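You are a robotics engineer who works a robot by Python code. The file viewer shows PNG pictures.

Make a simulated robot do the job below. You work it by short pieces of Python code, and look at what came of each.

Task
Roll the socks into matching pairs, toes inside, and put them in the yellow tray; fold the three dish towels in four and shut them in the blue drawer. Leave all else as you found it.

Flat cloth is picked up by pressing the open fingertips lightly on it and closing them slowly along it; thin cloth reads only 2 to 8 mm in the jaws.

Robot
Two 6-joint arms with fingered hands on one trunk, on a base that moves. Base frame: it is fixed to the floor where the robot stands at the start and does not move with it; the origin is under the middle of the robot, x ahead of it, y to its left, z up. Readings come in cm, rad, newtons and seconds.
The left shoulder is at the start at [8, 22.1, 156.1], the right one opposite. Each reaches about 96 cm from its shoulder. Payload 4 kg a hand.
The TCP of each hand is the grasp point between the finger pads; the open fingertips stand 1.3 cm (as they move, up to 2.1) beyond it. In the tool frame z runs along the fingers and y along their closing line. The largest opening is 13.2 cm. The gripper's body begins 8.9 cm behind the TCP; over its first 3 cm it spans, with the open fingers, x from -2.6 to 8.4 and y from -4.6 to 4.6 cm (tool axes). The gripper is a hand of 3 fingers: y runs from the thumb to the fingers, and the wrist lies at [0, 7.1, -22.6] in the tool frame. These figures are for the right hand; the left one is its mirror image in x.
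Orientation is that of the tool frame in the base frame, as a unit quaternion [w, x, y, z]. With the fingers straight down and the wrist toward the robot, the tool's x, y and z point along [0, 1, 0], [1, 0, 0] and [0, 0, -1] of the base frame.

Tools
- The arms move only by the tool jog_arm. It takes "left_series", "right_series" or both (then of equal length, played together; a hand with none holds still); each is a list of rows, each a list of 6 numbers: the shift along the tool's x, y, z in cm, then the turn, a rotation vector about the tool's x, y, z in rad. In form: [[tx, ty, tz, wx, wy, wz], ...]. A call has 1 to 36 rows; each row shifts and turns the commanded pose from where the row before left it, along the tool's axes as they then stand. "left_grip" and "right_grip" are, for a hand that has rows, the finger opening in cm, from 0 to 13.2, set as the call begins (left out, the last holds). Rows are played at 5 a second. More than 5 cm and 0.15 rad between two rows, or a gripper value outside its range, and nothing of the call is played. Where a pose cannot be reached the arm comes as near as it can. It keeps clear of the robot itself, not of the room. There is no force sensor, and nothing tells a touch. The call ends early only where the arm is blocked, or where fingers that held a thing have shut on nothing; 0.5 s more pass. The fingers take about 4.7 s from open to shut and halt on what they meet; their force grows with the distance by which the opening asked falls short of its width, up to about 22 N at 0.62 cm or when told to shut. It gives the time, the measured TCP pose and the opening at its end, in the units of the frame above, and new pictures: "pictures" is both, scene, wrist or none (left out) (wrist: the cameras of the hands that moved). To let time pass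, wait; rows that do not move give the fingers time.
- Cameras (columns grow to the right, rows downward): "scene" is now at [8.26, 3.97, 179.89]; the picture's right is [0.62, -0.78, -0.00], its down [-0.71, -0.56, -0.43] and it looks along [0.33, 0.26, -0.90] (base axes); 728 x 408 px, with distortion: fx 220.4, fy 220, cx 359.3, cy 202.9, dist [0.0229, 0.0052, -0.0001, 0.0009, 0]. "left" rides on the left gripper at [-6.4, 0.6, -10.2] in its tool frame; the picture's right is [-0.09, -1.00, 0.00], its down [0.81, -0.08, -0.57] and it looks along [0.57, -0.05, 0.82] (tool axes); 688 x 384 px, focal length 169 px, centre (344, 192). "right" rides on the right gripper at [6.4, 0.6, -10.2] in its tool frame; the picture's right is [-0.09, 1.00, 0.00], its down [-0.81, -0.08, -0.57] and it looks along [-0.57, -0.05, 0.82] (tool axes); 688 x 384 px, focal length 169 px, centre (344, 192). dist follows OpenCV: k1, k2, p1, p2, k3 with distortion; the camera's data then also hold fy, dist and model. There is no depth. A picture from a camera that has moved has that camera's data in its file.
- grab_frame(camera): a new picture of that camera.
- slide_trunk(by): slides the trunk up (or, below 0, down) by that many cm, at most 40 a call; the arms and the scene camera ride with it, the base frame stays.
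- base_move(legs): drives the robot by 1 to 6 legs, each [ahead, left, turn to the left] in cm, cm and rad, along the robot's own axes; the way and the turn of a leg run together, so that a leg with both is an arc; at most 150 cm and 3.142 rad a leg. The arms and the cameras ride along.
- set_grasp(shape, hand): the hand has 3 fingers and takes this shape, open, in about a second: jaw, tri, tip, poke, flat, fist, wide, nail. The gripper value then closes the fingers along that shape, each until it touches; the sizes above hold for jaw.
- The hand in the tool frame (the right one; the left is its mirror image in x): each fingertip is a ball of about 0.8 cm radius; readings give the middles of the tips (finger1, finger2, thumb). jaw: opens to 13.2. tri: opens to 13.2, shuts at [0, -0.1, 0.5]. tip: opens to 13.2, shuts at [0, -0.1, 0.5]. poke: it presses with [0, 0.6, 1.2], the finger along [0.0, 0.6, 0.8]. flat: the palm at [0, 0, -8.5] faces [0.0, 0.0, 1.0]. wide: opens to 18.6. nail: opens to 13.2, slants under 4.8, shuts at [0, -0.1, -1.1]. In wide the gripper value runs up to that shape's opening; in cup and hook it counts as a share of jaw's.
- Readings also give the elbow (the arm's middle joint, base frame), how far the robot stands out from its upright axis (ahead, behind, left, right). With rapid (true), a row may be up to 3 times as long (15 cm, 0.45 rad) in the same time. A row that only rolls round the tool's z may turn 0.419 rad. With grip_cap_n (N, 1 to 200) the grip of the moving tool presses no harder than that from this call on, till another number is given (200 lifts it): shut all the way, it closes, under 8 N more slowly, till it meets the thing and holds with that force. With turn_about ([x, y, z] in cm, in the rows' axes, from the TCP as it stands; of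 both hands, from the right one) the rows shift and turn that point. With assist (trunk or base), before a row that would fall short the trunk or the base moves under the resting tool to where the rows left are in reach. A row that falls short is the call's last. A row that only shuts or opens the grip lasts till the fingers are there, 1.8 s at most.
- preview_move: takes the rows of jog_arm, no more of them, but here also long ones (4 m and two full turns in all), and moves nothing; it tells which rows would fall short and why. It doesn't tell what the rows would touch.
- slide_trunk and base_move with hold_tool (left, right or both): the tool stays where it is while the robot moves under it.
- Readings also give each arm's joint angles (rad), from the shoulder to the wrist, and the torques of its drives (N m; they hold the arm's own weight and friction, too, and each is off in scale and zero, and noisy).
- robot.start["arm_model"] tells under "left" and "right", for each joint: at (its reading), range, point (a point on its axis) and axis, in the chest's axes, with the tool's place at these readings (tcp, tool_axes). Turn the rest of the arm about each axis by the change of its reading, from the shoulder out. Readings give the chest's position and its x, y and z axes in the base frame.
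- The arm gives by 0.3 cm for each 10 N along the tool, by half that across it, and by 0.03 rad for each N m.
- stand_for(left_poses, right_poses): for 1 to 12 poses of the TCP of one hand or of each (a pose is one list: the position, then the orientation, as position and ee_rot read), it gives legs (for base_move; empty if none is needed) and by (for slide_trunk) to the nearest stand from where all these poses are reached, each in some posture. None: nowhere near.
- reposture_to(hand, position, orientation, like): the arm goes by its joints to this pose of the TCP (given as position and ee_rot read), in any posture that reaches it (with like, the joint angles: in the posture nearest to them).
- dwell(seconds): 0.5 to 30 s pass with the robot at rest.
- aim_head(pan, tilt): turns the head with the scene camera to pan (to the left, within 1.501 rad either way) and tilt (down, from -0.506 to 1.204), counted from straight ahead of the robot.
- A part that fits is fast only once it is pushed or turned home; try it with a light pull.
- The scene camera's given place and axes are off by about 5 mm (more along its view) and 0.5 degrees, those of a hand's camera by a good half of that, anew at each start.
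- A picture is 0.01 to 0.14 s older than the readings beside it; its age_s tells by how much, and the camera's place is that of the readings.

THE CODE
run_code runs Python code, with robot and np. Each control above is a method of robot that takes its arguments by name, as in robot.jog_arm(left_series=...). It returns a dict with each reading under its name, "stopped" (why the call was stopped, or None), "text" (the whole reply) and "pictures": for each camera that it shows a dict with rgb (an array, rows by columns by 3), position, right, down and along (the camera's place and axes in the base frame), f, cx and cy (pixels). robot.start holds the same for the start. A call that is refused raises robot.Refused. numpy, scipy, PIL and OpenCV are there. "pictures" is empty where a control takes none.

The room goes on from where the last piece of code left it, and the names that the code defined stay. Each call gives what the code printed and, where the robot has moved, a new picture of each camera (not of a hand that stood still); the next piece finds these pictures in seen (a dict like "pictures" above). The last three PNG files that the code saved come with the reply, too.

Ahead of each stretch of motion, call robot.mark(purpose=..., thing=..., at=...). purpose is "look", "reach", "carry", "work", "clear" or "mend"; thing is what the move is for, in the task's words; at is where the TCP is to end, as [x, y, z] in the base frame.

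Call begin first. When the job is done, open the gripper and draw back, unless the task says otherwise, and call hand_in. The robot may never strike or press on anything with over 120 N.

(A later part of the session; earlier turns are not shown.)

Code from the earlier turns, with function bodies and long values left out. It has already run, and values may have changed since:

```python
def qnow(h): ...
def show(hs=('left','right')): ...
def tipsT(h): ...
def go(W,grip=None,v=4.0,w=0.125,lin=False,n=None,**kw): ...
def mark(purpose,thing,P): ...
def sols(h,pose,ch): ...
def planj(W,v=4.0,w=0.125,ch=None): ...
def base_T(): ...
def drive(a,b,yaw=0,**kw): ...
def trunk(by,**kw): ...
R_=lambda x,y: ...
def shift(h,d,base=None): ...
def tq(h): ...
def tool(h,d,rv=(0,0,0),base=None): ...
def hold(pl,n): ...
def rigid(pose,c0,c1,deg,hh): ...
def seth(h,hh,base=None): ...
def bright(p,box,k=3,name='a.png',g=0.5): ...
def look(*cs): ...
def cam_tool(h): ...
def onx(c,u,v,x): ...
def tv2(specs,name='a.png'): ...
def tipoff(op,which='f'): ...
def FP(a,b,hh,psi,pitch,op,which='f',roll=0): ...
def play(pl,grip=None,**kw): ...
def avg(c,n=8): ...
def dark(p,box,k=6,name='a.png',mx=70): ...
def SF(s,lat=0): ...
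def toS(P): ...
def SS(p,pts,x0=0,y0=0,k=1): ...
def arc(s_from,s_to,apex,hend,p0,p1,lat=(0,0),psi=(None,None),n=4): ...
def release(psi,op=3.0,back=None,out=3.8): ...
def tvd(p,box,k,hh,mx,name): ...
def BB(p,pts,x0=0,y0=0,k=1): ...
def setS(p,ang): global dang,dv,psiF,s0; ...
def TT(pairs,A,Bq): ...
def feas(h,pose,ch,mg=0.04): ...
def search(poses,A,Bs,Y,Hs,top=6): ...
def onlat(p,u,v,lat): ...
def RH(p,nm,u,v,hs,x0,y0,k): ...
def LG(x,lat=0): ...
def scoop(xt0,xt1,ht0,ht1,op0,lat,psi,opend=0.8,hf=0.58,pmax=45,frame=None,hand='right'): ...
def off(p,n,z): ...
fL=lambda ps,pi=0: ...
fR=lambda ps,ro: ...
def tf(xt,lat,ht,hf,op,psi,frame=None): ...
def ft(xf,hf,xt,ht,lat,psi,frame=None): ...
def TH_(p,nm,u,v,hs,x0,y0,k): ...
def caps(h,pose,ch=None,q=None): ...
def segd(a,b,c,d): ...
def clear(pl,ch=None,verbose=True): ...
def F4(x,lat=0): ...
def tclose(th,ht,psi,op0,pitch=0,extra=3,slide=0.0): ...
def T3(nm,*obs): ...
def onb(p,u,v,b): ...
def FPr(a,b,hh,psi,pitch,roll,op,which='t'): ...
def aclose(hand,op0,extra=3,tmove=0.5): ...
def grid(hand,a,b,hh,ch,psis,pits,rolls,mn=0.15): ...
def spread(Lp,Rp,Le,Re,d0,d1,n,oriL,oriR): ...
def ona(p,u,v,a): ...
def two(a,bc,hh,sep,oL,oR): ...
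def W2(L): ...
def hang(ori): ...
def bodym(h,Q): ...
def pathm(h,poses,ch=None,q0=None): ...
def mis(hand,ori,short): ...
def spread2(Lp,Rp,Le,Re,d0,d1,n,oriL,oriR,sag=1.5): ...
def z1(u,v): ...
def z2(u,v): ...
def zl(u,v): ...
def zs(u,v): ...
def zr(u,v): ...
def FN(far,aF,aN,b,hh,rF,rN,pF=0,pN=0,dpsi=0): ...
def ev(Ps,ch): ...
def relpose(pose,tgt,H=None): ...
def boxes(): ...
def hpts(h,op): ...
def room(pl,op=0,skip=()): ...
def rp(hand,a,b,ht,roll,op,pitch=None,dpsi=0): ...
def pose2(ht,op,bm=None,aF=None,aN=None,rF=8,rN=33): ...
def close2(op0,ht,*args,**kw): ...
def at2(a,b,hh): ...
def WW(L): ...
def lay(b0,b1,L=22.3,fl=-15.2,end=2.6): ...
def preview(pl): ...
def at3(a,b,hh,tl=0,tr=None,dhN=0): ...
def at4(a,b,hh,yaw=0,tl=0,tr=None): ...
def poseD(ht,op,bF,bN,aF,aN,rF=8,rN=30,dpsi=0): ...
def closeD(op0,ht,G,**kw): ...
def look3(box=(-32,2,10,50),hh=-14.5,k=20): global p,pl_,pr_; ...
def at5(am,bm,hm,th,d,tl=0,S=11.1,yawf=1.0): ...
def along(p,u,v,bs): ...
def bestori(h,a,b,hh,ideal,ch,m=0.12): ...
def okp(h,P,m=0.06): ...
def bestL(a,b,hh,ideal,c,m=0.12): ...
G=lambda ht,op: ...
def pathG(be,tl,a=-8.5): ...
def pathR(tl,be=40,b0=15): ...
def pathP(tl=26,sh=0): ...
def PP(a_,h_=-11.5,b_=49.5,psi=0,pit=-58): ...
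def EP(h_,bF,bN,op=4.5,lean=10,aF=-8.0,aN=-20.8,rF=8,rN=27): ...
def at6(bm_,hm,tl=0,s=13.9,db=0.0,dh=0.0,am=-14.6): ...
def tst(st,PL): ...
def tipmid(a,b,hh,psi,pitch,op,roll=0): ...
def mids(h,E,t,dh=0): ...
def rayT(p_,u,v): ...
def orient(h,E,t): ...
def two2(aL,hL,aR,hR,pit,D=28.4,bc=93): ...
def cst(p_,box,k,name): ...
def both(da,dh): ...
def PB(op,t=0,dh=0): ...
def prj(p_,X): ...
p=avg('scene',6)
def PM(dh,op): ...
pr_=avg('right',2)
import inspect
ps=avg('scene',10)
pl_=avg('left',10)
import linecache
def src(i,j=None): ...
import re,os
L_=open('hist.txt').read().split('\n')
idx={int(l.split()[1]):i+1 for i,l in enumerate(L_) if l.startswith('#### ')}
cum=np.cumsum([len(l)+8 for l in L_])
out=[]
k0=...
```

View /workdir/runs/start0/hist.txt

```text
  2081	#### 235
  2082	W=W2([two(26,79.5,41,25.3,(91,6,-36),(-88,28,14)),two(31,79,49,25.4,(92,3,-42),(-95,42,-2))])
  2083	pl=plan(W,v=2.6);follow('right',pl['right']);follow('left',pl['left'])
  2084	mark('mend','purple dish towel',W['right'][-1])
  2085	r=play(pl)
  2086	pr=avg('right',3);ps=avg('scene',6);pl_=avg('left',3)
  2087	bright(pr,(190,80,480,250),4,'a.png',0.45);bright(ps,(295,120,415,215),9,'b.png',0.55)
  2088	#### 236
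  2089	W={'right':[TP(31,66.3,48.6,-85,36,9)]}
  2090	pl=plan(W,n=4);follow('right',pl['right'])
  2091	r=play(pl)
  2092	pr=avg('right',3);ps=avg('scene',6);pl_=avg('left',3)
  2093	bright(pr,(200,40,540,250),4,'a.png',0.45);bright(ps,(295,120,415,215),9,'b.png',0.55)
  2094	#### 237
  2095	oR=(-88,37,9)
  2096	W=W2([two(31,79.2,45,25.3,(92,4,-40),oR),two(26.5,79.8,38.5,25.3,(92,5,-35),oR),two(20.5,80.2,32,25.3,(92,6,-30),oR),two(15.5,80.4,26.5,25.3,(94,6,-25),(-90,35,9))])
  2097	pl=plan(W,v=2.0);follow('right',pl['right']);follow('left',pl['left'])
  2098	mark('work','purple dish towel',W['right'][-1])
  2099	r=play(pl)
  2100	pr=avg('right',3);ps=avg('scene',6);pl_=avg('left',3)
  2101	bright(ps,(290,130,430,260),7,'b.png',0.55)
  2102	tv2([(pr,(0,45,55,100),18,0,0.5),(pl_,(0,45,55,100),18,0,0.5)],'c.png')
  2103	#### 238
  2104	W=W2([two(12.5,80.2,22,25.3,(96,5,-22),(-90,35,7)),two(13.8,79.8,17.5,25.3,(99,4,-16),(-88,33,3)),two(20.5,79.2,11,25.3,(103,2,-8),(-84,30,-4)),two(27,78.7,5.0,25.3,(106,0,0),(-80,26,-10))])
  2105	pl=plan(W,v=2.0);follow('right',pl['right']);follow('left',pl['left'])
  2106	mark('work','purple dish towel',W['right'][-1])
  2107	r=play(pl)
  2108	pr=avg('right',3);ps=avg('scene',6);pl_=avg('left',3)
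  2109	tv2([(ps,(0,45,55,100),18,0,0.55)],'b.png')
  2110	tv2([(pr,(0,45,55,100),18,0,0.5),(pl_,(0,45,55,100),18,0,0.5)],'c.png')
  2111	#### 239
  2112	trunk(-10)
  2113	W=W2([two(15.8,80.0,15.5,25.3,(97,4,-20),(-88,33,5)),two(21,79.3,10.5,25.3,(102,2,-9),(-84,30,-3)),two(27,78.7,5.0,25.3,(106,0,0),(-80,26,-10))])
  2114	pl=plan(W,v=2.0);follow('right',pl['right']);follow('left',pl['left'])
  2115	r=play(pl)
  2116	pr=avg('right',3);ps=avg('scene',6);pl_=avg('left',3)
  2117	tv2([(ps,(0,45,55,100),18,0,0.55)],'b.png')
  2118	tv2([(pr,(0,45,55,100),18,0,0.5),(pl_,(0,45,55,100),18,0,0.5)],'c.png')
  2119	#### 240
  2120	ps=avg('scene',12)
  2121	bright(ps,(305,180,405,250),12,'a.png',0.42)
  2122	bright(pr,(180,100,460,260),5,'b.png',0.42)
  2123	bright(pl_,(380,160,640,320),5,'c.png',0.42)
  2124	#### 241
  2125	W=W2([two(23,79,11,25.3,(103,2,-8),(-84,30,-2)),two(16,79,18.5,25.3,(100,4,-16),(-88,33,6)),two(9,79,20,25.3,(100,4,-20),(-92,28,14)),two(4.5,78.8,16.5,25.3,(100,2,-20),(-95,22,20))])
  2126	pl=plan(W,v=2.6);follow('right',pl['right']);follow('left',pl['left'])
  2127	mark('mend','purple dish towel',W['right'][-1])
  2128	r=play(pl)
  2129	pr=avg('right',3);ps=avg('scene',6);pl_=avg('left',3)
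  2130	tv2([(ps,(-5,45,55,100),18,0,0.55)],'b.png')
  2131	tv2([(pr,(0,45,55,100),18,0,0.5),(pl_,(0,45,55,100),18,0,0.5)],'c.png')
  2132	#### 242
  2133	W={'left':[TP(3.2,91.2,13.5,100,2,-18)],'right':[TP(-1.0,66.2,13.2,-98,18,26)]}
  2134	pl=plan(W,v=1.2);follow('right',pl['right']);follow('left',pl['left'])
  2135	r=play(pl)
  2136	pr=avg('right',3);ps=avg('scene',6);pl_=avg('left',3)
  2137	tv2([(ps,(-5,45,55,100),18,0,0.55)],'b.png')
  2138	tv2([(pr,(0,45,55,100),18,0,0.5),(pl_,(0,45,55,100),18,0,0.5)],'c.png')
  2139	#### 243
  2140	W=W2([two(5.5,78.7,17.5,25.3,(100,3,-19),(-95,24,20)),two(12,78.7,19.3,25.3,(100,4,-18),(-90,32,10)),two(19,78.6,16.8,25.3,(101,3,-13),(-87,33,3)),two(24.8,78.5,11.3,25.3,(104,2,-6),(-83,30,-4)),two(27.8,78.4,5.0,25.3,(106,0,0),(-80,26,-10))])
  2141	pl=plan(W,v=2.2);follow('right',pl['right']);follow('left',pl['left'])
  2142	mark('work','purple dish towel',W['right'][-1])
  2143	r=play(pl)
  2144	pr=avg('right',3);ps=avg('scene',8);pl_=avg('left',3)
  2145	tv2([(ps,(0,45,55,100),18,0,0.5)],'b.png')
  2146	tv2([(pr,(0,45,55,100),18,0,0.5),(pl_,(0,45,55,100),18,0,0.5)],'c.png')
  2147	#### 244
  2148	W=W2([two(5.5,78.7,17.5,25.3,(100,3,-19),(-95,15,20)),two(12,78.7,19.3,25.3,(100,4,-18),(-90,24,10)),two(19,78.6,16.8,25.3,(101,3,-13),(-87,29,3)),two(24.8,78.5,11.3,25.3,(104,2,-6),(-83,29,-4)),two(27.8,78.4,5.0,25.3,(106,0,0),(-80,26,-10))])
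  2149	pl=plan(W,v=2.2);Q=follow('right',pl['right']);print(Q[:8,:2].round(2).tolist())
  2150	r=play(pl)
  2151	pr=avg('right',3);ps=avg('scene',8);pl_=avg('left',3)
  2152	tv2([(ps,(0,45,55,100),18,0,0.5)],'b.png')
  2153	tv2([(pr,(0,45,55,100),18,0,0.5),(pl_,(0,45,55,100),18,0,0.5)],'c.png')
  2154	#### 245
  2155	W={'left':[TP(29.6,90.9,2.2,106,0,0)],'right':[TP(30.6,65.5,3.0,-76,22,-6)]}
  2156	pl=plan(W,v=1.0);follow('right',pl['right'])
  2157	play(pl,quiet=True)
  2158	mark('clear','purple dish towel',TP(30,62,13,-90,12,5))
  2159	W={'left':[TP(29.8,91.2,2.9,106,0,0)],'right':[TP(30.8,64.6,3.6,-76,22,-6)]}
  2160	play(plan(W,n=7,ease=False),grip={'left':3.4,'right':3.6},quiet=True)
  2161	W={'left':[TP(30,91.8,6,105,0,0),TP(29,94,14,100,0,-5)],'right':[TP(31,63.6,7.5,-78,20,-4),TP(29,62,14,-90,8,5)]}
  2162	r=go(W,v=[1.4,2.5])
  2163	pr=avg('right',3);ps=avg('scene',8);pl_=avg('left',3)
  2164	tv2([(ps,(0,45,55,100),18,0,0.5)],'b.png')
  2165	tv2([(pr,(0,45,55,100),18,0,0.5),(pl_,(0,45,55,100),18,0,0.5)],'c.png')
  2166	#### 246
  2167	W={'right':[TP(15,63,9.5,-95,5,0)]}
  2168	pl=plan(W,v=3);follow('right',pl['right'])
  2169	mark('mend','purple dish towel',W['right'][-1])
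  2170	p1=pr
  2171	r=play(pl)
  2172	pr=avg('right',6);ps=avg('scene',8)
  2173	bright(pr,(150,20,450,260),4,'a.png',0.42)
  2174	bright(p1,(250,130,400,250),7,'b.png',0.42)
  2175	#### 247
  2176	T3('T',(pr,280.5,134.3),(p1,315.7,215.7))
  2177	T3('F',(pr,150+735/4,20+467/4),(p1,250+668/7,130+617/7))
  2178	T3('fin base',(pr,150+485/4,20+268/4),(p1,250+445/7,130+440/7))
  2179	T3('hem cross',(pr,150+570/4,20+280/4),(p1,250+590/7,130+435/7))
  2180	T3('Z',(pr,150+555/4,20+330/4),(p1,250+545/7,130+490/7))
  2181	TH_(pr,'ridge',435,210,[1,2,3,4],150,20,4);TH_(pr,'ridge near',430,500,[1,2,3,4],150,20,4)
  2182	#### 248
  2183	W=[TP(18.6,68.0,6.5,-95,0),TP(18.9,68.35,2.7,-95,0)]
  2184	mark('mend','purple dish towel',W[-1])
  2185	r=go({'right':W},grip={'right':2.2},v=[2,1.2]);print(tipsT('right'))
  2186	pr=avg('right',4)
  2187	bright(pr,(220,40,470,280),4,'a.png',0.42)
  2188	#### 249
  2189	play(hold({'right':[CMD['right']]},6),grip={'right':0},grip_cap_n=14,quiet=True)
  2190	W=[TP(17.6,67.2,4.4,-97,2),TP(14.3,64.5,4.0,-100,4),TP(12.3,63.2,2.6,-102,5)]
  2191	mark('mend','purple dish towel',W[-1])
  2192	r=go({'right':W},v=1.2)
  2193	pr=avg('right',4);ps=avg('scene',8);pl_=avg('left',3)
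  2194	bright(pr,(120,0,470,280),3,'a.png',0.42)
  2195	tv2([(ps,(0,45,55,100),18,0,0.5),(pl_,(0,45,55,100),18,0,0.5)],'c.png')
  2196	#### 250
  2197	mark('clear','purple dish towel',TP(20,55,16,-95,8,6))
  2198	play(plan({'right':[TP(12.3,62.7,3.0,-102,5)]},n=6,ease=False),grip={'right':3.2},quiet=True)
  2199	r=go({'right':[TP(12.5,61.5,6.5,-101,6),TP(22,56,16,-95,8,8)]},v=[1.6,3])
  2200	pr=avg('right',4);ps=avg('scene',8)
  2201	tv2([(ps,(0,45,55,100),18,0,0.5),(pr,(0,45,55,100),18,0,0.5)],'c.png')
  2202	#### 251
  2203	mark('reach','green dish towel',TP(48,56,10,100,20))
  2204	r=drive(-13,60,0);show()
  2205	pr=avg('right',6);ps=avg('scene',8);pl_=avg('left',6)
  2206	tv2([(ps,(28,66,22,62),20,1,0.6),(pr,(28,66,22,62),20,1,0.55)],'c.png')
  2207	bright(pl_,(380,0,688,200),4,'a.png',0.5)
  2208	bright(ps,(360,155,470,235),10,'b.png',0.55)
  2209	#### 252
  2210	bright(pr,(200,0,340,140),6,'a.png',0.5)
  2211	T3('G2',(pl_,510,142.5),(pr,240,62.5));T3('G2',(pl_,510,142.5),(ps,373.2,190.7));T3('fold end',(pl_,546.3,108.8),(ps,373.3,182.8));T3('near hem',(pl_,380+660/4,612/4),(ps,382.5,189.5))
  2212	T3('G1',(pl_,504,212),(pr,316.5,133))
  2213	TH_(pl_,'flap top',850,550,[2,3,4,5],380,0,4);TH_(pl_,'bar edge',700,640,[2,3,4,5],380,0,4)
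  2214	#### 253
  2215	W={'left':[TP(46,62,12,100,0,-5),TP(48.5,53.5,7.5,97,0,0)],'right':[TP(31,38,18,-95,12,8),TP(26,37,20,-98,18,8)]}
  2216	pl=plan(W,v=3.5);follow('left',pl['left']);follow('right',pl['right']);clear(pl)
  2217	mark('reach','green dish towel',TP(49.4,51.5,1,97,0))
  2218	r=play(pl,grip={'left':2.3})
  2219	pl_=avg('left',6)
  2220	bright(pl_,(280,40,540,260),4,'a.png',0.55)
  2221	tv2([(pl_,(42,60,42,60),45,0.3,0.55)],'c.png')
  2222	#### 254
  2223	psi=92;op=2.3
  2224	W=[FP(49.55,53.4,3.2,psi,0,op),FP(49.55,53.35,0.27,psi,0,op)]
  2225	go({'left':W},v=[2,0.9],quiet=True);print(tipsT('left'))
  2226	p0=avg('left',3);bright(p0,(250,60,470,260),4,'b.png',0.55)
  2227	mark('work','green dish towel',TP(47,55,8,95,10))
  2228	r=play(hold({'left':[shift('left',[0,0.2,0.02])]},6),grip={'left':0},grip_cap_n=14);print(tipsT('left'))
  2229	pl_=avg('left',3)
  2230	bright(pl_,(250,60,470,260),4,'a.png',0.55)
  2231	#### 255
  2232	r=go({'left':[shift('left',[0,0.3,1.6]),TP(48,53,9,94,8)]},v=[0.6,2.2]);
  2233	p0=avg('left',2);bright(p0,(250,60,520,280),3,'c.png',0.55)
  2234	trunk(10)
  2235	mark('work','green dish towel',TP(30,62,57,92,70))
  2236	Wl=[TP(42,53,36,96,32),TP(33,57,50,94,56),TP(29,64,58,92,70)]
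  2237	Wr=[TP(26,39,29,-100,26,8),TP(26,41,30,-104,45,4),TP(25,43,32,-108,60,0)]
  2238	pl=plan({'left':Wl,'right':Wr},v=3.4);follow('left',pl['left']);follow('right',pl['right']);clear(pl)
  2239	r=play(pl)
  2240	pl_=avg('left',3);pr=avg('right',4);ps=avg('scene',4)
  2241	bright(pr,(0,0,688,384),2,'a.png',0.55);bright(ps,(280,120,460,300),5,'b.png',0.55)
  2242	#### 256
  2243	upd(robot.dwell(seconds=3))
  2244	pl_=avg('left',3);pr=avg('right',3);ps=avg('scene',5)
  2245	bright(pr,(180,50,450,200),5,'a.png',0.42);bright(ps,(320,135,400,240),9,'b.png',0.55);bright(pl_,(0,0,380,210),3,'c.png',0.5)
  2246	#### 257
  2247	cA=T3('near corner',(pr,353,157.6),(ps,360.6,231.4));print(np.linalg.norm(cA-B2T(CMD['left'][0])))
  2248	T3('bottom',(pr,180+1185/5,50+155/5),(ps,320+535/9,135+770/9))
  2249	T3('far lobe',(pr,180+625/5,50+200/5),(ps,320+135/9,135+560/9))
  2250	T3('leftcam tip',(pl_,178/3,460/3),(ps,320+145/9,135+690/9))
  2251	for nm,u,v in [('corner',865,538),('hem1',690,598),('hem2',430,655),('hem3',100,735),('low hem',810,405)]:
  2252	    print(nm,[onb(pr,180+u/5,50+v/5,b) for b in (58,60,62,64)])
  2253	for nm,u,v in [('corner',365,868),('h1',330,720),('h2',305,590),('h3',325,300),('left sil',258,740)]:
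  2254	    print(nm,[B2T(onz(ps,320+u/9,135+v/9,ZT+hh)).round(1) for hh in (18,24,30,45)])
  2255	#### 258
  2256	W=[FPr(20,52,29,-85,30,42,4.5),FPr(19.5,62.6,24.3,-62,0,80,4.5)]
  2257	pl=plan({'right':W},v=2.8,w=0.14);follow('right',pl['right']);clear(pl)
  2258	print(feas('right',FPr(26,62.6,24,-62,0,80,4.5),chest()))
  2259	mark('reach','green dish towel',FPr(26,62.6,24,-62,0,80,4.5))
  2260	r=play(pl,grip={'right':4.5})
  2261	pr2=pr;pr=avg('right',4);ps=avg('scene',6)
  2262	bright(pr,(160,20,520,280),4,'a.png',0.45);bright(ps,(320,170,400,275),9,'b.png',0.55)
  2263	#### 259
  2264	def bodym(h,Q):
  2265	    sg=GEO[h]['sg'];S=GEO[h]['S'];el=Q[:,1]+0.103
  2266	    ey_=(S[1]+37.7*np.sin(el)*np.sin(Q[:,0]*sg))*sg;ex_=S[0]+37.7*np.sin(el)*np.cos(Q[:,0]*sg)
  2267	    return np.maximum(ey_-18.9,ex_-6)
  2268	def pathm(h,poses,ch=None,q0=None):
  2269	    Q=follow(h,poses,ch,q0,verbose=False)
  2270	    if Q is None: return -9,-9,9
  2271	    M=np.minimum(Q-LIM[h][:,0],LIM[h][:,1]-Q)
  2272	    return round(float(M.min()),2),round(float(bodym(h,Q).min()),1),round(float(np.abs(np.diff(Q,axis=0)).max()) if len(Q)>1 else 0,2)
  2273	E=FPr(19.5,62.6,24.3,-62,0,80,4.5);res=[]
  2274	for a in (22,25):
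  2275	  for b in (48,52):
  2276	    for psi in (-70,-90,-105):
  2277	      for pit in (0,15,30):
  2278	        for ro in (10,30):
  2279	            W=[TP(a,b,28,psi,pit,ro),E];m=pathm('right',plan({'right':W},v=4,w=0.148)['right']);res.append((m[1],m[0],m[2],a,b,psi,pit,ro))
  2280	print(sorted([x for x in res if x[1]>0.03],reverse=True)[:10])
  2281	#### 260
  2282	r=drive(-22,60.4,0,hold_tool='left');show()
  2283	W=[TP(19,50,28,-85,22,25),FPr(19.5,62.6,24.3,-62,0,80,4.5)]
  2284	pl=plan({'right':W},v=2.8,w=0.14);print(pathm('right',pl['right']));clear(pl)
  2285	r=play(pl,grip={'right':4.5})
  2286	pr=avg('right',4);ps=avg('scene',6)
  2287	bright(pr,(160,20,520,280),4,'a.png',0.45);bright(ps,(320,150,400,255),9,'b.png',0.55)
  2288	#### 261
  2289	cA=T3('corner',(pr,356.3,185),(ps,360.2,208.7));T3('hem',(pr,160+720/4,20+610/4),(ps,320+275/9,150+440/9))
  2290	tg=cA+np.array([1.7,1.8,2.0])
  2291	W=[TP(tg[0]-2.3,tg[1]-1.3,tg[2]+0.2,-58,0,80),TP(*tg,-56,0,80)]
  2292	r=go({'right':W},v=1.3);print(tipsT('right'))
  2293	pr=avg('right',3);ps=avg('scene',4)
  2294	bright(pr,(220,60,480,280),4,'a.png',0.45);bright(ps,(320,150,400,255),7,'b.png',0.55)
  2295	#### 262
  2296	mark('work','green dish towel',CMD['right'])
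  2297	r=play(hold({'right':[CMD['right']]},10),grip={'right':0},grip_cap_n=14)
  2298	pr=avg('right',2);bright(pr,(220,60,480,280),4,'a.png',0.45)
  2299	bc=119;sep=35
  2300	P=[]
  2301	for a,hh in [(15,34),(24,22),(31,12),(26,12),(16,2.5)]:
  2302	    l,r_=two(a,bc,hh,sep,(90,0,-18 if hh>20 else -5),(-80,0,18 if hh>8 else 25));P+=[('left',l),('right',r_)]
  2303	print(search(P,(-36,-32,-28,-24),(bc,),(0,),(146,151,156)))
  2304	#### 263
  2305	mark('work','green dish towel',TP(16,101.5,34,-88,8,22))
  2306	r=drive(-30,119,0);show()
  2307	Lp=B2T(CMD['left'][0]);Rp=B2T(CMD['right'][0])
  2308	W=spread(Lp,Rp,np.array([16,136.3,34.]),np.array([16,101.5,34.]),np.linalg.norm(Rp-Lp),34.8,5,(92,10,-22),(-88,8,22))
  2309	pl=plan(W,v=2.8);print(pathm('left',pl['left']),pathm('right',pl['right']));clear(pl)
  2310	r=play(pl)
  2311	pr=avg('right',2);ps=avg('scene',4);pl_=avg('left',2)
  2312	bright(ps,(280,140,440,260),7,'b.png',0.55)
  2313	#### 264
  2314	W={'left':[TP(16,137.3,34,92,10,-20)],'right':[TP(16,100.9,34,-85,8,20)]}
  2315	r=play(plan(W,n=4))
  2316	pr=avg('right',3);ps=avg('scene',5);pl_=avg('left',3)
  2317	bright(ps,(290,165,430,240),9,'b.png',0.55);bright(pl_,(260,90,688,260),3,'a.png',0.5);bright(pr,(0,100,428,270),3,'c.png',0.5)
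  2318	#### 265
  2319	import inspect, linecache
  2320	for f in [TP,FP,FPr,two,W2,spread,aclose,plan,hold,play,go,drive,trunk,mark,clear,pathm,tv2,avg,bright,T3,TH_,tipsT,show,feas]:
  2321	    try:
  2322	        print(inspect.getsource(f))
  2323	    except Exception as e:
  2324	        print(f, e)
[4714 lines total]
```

View /workdir/runs/start0/hist.txt

```text
  2325	#### 266
  2326	ps=avg('scene',4);pl_=avg('left',4);pr_=avg('right',4)
  2327	bright(ps,(0,0,728,408),2,'a.png',0.7);bright(pl_,(0,0,688,384),2,'b.png',0.6);bright(pr_,(0,0,688,384),2,'c.png',0.6)
  2328	show()
  2329	import linecache
  2330	# last cells
  2331	ks=sorted([k for k in linecache.cache if k.startswith('code')],key=lambda s:int(s[4:]) if s[4:].isdigit() else 0)
  2332	print(ks[-3:])
  2333	for k in ks:
  2334	    src=''.join(linecache.getlines(k))
  2335	    if "purple" in src and ("mark('work'" in src or 'mark("work"' in src or "mark('carry'" in src):
  2336	        print('#####',k);print(src[:1500])
  2337	#### 267
  2338	oL=(92,10,-20);oR=(-85,8,20);sep=36.4;bc=119.1
  2339	W=W2([two(16.5,bc+0.3,30,sep,oL,oR),two(20.5,bc+0.8,25,sep,(92,10,-15),(-85,8,15)),two(27,bc+1.2,19,sep,(92,10,-10),(-85,8,10))])
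  2340	pl=plan(W,v=2.0);follow('right',pl['right']);follow('left',pl['left'])
  2341	mark('work','green dish towel',W['right'][-1])
  2342	r=play(pl)
  2343	pr=avg('right',3);ps=avg('scene',6);pl_=avg('left',3)
  2344	bright(ps,(290,160,440,270),7,'a.png',0.55)
  2345	tv2([(pr,(0,45,92,148),14,0,0.5),(pl_,(0,45,92,148),14,0,0.5)],'c.png')
  2346	tv2([(ps,(0,45,92,148),16,0,0.5)],'b.png')
  2347	#### 268
  2348	bc=120.1
  2349	W=W2([two(31.5,bc,16.2,sep,(92,10,-8),(-85,8,8)),two(35.5,bc,12.8,sep,(92,10,-8),(-85,8,8))])
  2350	pl=plan(W,v=2.0);follow('right',pl['right']);follow('left',pl['left'])
  2351	W_2=W2([two(31,bc,13.3,sep,(92,10,-12),(-85,8,12)),two(26.3,bc,11.2,sep,(92,10,-16),(-85,8,16))])
  2352	pl2=plan(W_2,v=2.0,start={h:pl[h][-1] for h in pl})
  2353	mark('work','green dish towel',W_2['right'][-1])
  2354	r=play({h:pl[h]+pl2[h] for h in pl})
  2355	pr=avg('right',3);ps=avg('scene',6);pl_=avg('left',3)
  2356	bright(ps,(290,160,440,270),7,'a.png',0.55)
  2357	tv2([(pr,(0,45,92,148),14,0,0.5),(pl_,(0,45,92,148),14,0,0.5)],'c.png')
  2358	tv2([(ps,(0,45,92,148),16,0,0.5)],'b.png')
  2359	#### 269
  2360	W=W2([two(22.6,bc,7.6,sep,(92,10,-18),(-85,8,20)),two(20.2,bc,2.8,sep,(92,10,-18),(-85,8,24))])
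  2361	pl=plan(W,v=1.8);follow('right',pl['right']);follow('left',pl['left'])
  2362	mark('work','green dish towel',W['right'][-1])
  2363	r=play(pl)
  2364	pr=avg('right',3);ps=avg('scene',6);pl_=avg('left',3)
  2365	bright(pr,(150,60,500,280),3,'a.png',0.5)
  2366	tv2([(pr,(5,40,92,125),20,0,0.5),(pl_,(5,40,115,148),20,0,0.5)],'c.png')
  2367	tv2([(ps,(0,45,92,148),16,0,0.5)],'b.png')
  2368	#### 270
  2369	oLe=(92,10,-18);oRe=(-85,8,24)
  2370	Wl=[TP(20.1,139.3,2.8,*oLe),TP(20,140.2,3.2,*oLe),TP(19.5,140.8,5.5,*oLe),TP(19,141,10,*oLe)]
  2371	Wr=[TP(20.0,100.7,2.7,*oRe),TP(19.2,99.2,2.7,*oRe),TP(16,97.8,3.6,*oRe),TP(14.5,97.5,9,*oRe)]
  2372	pl=plan({'left':Wl,'right':Wr},v=[0.5,0.6,1.2,2.5]);follow('right',pl['right']);follow('left',pl['left'])
  2373	mark('clear','green dish towel',Wr[-1])
  2374	r=play(pl,grip={'left':3.5,'right':3.5})
  2375	pr=avg('right',3);ps=avg('scene',6);pl_=avg('left',3)
  2376	bright(pr,(150,30,500,250),3,'a.png',0.5)
  2377	tv2([(pr,(5,40,92,125),20,0,0.5),(pl_,(5,40,115,148),20,0,0.5)],'c.png')
  2378	tv2([(ps,(0,45,92,148),16,0,0.5)],'b.png')
  2379	#### 271
  2380	print(base_T(),ST['chest position']);show()
  2381	for k in range(248,266):
  2382	    print('#####',k);print(''.join(linecache.getlines('code%d'%k))[:1300])
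  2383	print(inspect.getsource(search));print(inspect.getsource(grid));print(inspect.getsource(chest_at))
  2384	#### 272
  2385	print(base_T(),ST['chest position'],ST.get('reach') );print([ (k,v) for k,v in ST.items() if 'stand' in k or 'elbow' in k or 'out' in k])
  2386	mark('reach','orange dish towel',TP(38,20,8,90,0))
  2387	r=drive(-18,36,0);show()
  2388	pr=avg('right',6);ps=avg('scene',8);pl_=avg('left',6)
  2389	tv2([(ps,(28,66,0,40),20,1,0.7),(pr,(28,66,0,40),20,1,0.7)],'c.png')
  2390	bright(pl_,(380,0,688,200),4,'a.png',0.7)
  2391	bright(ps,(350,140,470,235),10,'b.png',0.8)
  2392	#### 273
  2393	bright(pr,(235,0,425,110),7,'a.png',0.6)
  2394	bright(pl_,(530,80,660,180),9,'b.png',0.65)
  2395	T3('tip',(pr,346.3,99.5),(pl_,380+750/4,657/4));T3('tip',(pr,346.3,99.5),(ps,350+522/10,140+748/10))
  2396	T3('fold',(pr,346,87),(pl_,380+845/4,642/4))
  2397	#### 274
  2398	for ro in (25,35,45):
  2399	    print(ro,[round(float(feas('right',TP(37,17,1.5,psi,pit,ro),chest())),2) for psi in (-90,-100,-110) for pit in (0,10)])
  2400	W={'right':[TP(30,17,5.5,-93,5,32),TP(33.3,17.5,2.4,-98,2,38)]}
  2401	pl=plan(W,v=2.0);print(pathm('right',pl['right']))
  2402	mark('reach','orange dish towel',TP(37,17,1.5,-98,2,38))
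  2403	r=play(pl,grip={'right':2.7});print(tipsT('right'))
  2404	pr=avg('right',5);pl_=avg('left',5)
  2405	bright(pr,(220,40,470,240),5,'a.png',0.6)
  2406	bright(pl_,(510,80,688,220),7,'b.png',0.65)
  2407	#### 275
  2408	r=go({'right':[TP(35.2,17.2,1.9,-98,2,38),TP(36.95,17.2,1.8,-98,2,38)]},v=0.9);print(tipsT('right'))
  2409	pr=avg('right',4);pl_=avg('left',4)
  2410	bright(pr,(220,40,470,240),5,'a.png',0.6)
  2411	bright(pl_,(510,80,688,220),7,'b.png',0.65)
  2412	#### 276
  2413	mark('work','orange dish towel',TP(34,20,9,-96,8,30))
  2414	r=play(hold({'right':[CMD['right']]},7),grip={'right':0},grip_cap_n=14,quiet=True)
  2415	p0=avg('right',2);bright(p0,(220,40,470,240),4,'b.png',0.6)
  2416	r=go({'right':[TP(36.3,17.6,3.8,-98,2,37),TP(34,20,9,-96,8,30)]},v=[0.8,2.0])
  2417	pr=avg('right',3);pl_=avg('left',3)
  2418	bright(pr,(220,40,470,240),4,'a.png',0.6)
  2419	for hh in (50,56):
  2420	    print(hh,feas('right',TP(27,31,hh,-92,68,0),chest()),feas('left',TP(24,53,30,108,60,0),chest()))
  2421	#### 277
  2422	Wr=[TP(33,25,25,-96,22,18),TP(31,30,43,-94,48,6),TP(29,33,57,-92,68,0)]
  2423	Wl=[TP(29,58,17,97,22,-14),TP(27,57,25,103,42,-8),TP(25,55,31,108,60,0)]
  2424	pl=plan({'left':Wl,'right':Wr},v=3.4);print(pathm('left',pl['left']),pathm('right',pl['right']));clear(pl)
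  2425	print('wrist b min',min(B2T(P+R@np.array([0,7.1,-22.6]))[1] for P,R in pl['right']))
  2426	mark('work','orange dish towel',Wr[-1])
  2427	r=play(pl,grip={'left':4.5});print(B2T(np.array(ST['right_elbow'])))
  2428	upd(robot.dwell(seconds=2.5))
  2429	pl_=avg('left',4);pr=avg('right',3);ps=avg('scene',5)
  2430	bright(pl_,(0,0,688,384),2,'a.png',0.6);bright(ps,(290,120,450,280),6,'b.png',0.6);bright(pr,(300,0,688,250),3,'c.png',0.6)
  2431	#### 278
  2432	cA=T3('corner',(pl_,345,162.3),(ps,290+487/6,120+622/6),(pr,300+843/3,458/3));print(np.linalg.norm(cA-B2T(CMD['right'][0])))
  2433	T3('lobe',(pl_,305,87),(ps,290+345/6,120+508/6))
  2434	T3('lobe2',(pl_,314,61),(ps,290+345/6,120+508/6))
  2435	T3('hem low',(pl_,334,125),(ps,290+425/6,120+555/6))
  2436	for nm,u,v in [('h1',850,335),('h2',990,358),('h3',1210,408)]:
  2437	    print(nm,[onb(pl_,u/2,v/2,b) for b in (32,33,34,35)])
  2438	for nm,u,v in [('h1',478,500),('h2',460,350),('h3',470,240)]:
  2439	    print(nm,[ona(ps,290+u/6,120+v/6,a) for a in (25,26,27,28)])
  2440	bright(pl_,(280,40,480,200),6,'a.png',0.55);bright(ps,(335,170,395,235),14,'b.png',0.6)
  2441	#### 279
  2442	tg=cA+np.array([2.1,1.2,1.7])
  2443	for ba in (-17.8,-22,-26,-30):
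  2444	  for bb in (36.5,32):
  2445	    ch=chest_at(ba,bb,156.1)
  2446	    print(ba,bb,'R %.2f'%feas('right',CMD['right'],ch),grid('left',*tg,ch,(90,100,110,120),(0,15,30),(-50,-65,-80),0.1)[:40:3])
  2447	#### 280
  2448	best=[]
  2449	E=TP(tg[0]-5,tg[1]-1.0,tg[2]+0.6,100,0,-55)
  2450	for mid in [TP(21,45,27,104,30,-25),TP(22,45,27,100,20,-20),TP(22,46,27,95,20,-25),TP(22,46,27,110,15,-25)]:
  2451	    pl=plan({'left':[mid,E]},v=3,w=0.14);print(pathm('left',pl['left']),len(pl['left']))
  2452	for ro in (-45,-50,-55,-60):
  2453	    print(ro,[round(float(feas('left',TP(tg[0]-d,tg[1]-0.2*d,tg[2],psi,pit,ro),chest())),2) for d in (5,0) for psi in (100,110) for pit in (0,-10)])
  2454	#### 281
  2455	res=[]
  2456	for E_ in [(100,-8,-50),(100,0,-45),(105,-8,-48)]:
  2457	  E=TP(tg[0]-4.5,tg[1]-0.9,tg[2]+0.8,*E_)
  2458	  for a in (22,25):
  2459	    for b in (43,47):
  2460	      for psi in (90,105):
  2461	        for pit in (0,10,20):
  2462	          for ro in (-10,-25):
  2463	            pl=plan({'left':[TP(a-3*(b==43),b,26,psi,pit,ro),E]},v=3.5,w=0.147);m=pathm('left',pl['left']);res.append((m[2],m[1],m[0],len(pl['left']),E_,a,b,psi,pit,ro))
  2464	for x in sorted([x for x in res if x[1]>0.8 and x[2]>0.08])[:8]:print(x)
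  2465	#### 282
  2466	E=TP(tg[0]-5,tg[1]-0.9,tg[2]+0.8,100,-8,-50)
  2467	pl=plan({'left':[TP(22,47,26,105,0,-10),TP(19.8,38,23.8,102,-6,-36),E]},v=3.0,w=0.14);print(pathm('left',pl['left']));clear(pl)
  2468	mark('reach','orange dish towel',TP(*tg,100,-8,-50))
  2469	r=play(pl);print(tipsT('left'))
  2470	pl_=avg('left',4);pr=avg('right',3);ps=avg('scene',5)
  2471	bright(pl_,(180,20,520,270),4,'a.png',0.6);bright(ps,(320,170,400,260),10,'b.png',0.6);bright(pr,(480,80,688,220),5,'c.png',0.6)
  2472	#### 283
  2473	cA=T3('corner',(pl_,180+725/4,20+551/4),(pr,480+552/5,80+363/5),(ps,373,222.8))
  2474	tg=cA+np.array([2.1,0.9,1.7])
  2475	pl=plan({'left':[TP(tg[0]-2.3,tg[1]-0.5,tg[2]+0.4,100,-8,-50),TP(*tg,102,-8,-51)]},v=1.3);clear(pl)
  2476	r=play(pl);print(tipsT('left'))
  2477	pl_=avg('left',3);pr=avg('right',3)
  2478	bright(pl_,(220,60,480,270),4,'a.png',0.6);bright(pr,(480,80,688,220),5,'c.png',0.6)
  2479	#### 284
  2480	mark('work','orange dish towel',shift('left',[-0.1,0.6,0]))
  2481	r=play(hold(plan({'left':[shift('left',[-0.1,0.6,0])]},n=4,ease=False),6),grip={'left':0},grip_cap_n=14)
  2482	pl_=avg('left',3);bright(pl_,(220,60,480,270),4,'a.png',0.6)
  2483	d=np.linalg.norm(CMD['left'][0]-CMD['right'][0]);print('dist',d)
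  2484	M=np.stack([ex,ey,ez])  # base->table
  2485	RL=M@CMD['left'][1];u=np.array([0.24,0.09,0.97]);n_=RL[:,1];u=u-n_*(u@n_);u/=np.linalg.norm(u);v=np.cross(n_,u)
  2486	uL,vL=RL.T@u,RL.T@v;print('left tool: long',uL.round(2),'short',vL.round(2))
  2487	uR,vR=np.array([0.64,0,0.77]),np.array([0.77,0,-0.64])
  2488	def mis(hand,ori,short):
  2489	    R=M@TP(0,0,0,*ori)[1];u,v=(uL,vL) if hand=='left' else (uR,vR);U=np.array([0,-1. if hand=='left' else 1.,0]);V=np.array(short,float);V/=np.linalg.norm(V)
  2490	    A=np.stack([R@u,R@v,np.cross(R@u,R@v)],1);B=np.stack([U,V,np.cross(U,V)],1)
  2491	    return np.degrees(np.linalg.norm(Rot.from_matrix(B@A.T).as_rotvec()))
  2492	ch=chest_at(-30,36.5,156.1)
  2493	for hand,b,psis,pits,ros in [('left',54,range(-30,121,15),(-60,-45,-30,-15,0,15,30),(-45,-30,-15,0,15,30)),('right',19,range(-180,-29,15),(0,15,30,45,60),(-45,-30,-15,0,15,30))]:
  2494	    for (a,hh,sh) in [(16,34,(0.5,0,-1)),(33,13,(0.5,0,-1)),(20,3.5,(1,0,-0.2))]:
  2495	        out=[]
  2496	        for psi in psis:
  2497	            for pit in pits:
  2498	                for ro in ros:
  2499	                    if hh<5 and (M@TP(0,0,0,psi,pit,ro)[1])[2,2]>-0.68: continue
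  2500	                    m=mis(hand,(psi,pit,ro),sh)
  2501	                    if m<100:
  2502	                        f=feas(hand,TP(a,b,hh,psi,pit,ro),ch)
  2503	                        if f>0.12: out.append((int(m),round(float(f),2),psi,pit,ro))
  2504	        print(hand,a,hh,sorted(out)[:6])
  2505	#### 285
  2506	mark('work','orange dish towel',TP(17,52.5,35,30,-50,-15))
  2507	r=drive(-30,36,0);show()
  2508	Lp=B2T(CMD['left'][0]);Rp=B2T(CMD['right'][0])
  2509	def spread2(Lp,Rp,Le,Re,d0,d1,n,oriL,oriR,sag=1.5):
  2510	    Wl=[];Wr=[];v0=(Rp-Lp)/np.linalg.norm(Rp-Lp);v1=(Re-Le)/np.linalg.norm(Re-Le)
  2511	    sl=Slerp([0,1],Rot.from_matrix([CMD['left'][1],TP(0,0,0,*oriL)[1]]));sr=Slerp([0,1],Rot.from_matrix([CMD['right'][1],TP(0,0,0,*oriR)[1]]))
  2512	    for t in np.linspace(0,1,n+1)[1:]:
  2513	        c=(Lp+Rp)/2*(1-t)+(Le+Re)/2*t;v=v0*(1-t)+v1*t;v/=np.linalg.norm(v);d=d0+(d1-d0)*t-sag*np.sin(np.pi*t)
  2514	        Wl.append((T2B(*(c-v*d/2)),sl(t).as_matrix()));Wr.append((T2B(*(c+v*d/2)),sr(t).as_matrix()))
  2515	    return {'left':Wl,'right':Wr}
  2516	for oL in [(30,-50,-15),(45,-45,-25),(30,-55,-20),(20,-50,-10)]:
  2517	  for oR in [(-95,45,-5),(-110,45,-20)]:
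  2518	    W=spread2(Lp,Rp,np.array([19,52.7,35.]),np.array([19,17.9,35.]),34.9,34.8,5,oL,oR)
  2519	    pl=plan(W,v=2.8);print(oL,oR,pathm('left',pl['left']),pathm('right',pl['right']),clear(pl,verbose=False))
  2520	pl_=avg('left',2);bright(pl_,(220,60,480,270),4,'a.png',0.6)
  2521	#### 286
  2522	oL=(30,-55,-20);oR=(-110,45,-20)
  2523	W=spread2(Lp,Rp,np.array([19,52.7,35.]),np.array([19,17.9,35.]),34.9,34.8,5,oL,oR)
  2524	pl=plan(W,v=2.6)
  2525	print('wrist b min',min(B2T(P+R@np.array([0,7.1,-22.6]))[1] for P,R in pl['right']))
  2526	r=play(pl)
  2527	pr=avg('right',2);ps=avg('scene',4);pl_=avg('left',2)
  2528	bright(ps,(280,140,450,260),7,'b.png',0.6)
  2529	#### 287
  2530	Lp2=B2T(CMD['left'][0]);Rp2=B2T(CMD['right'][0])
  2531	W=spread2(Lp2,Rp2,np.array([16.2,34.0,22.4]),np.array([21,33,57.]),34.8,34.9,5,(102,-8,-51),(-92,68,0))
  2532	pl=plan(W,v=2.8);print(pathm('left',pl['left']),pathm('right',pl['right']));clear(pl)
  2533	mark('mend','orange dish towel',W['left'][-1])
  2534	r=play(pl,quiet=True)
  2535	r=play(hold({'left':[CMD['left']]},8),grip={'left':3.0})
  2536	upd(robot.dwell(seconds=1.5))
  2537	pl_=avg('left',3);pr=avg('right',3);ps=avg('scene',4)
  2538	bright(pl_,(220,20,480,270),4,'a.png',0.6);bright(pr,(440,40,688,220),5,'c.png',0.6);bright(ps,(320,130,410,250),8,'b.png',0.6)
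  2539	#### 288
  2540	cA=T3('corner',(pl_,331.2,220.8),(pr,564,156));T3('lobe bottom',(pl_,341.2,212),(pr,580,147));print(tipsT('left'))
  2541	r=go({'left':[TP(14.9,34.2,22.0,102,-8,-51),TP(14.8,35.6,21.9,102,-8,-51)]},v=0.8)
  2542	upd(robot.dwell(seconds=1.0))
  2543	pl_=avg('left',3);pr=avg('right',3);print(tipsT('left'))
  2544	bright(pl_,(220,20,480,270),4,'a.png',0.6);bright(pr,(440,40,688,220),5,'c.png',0.6)
  2545	#### 289
  2546	cA=T3('corner',(pl_,350.75,204.25),(pr,560,154.6));T3('lobe bottom',(pl_,357,197),(pr,568,144))
  2547	for u,v in [(560,577),(520,577),(480,575),(440,570),(400,563)]:
  2548	    print('hem',[onb(pr,440+u/5,40+v/5,b) for b in (35,35.3)])
  2549	# hem of the flap from both cameras by nearest rays
  2550	for (u,v) in [(505,600),(503,500),(500,400),(498,250)]:
  2551	    print('hem left cam',[ona(pl_,220+u/4,20+v/4,a) for a in (14,14.5,15)])
  2552	for (u,v) in [(700,500),(660,500),(600,520),(500,528)]:
  2553	    print('lobe sil',[onb(pr,440+u/5,40+v/5,b) for b in (32,33,34)])
  2554	#### 290
  2555	W=[TP(14.5,36.6,22.3,102,-9,-54),TP(14.55,38.0,22.4,101,-10,-58),TP(15.3,39.4,22.3,100,-11,-62)]
  2556	pl=plan({'left':W},v=0.7);print(pathm('left',pl['left']))
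  2557	r=play(pl);print(tipsT('left'))
  2558	pl_=avg('left',3);pr=avg('right',3)
  2559	bright(pl_,(220,20,480,270),4,'a.png',0.6);bright(pr,(440,40,688,220),5,'c.png',0.6)
[4714 lines total]
```

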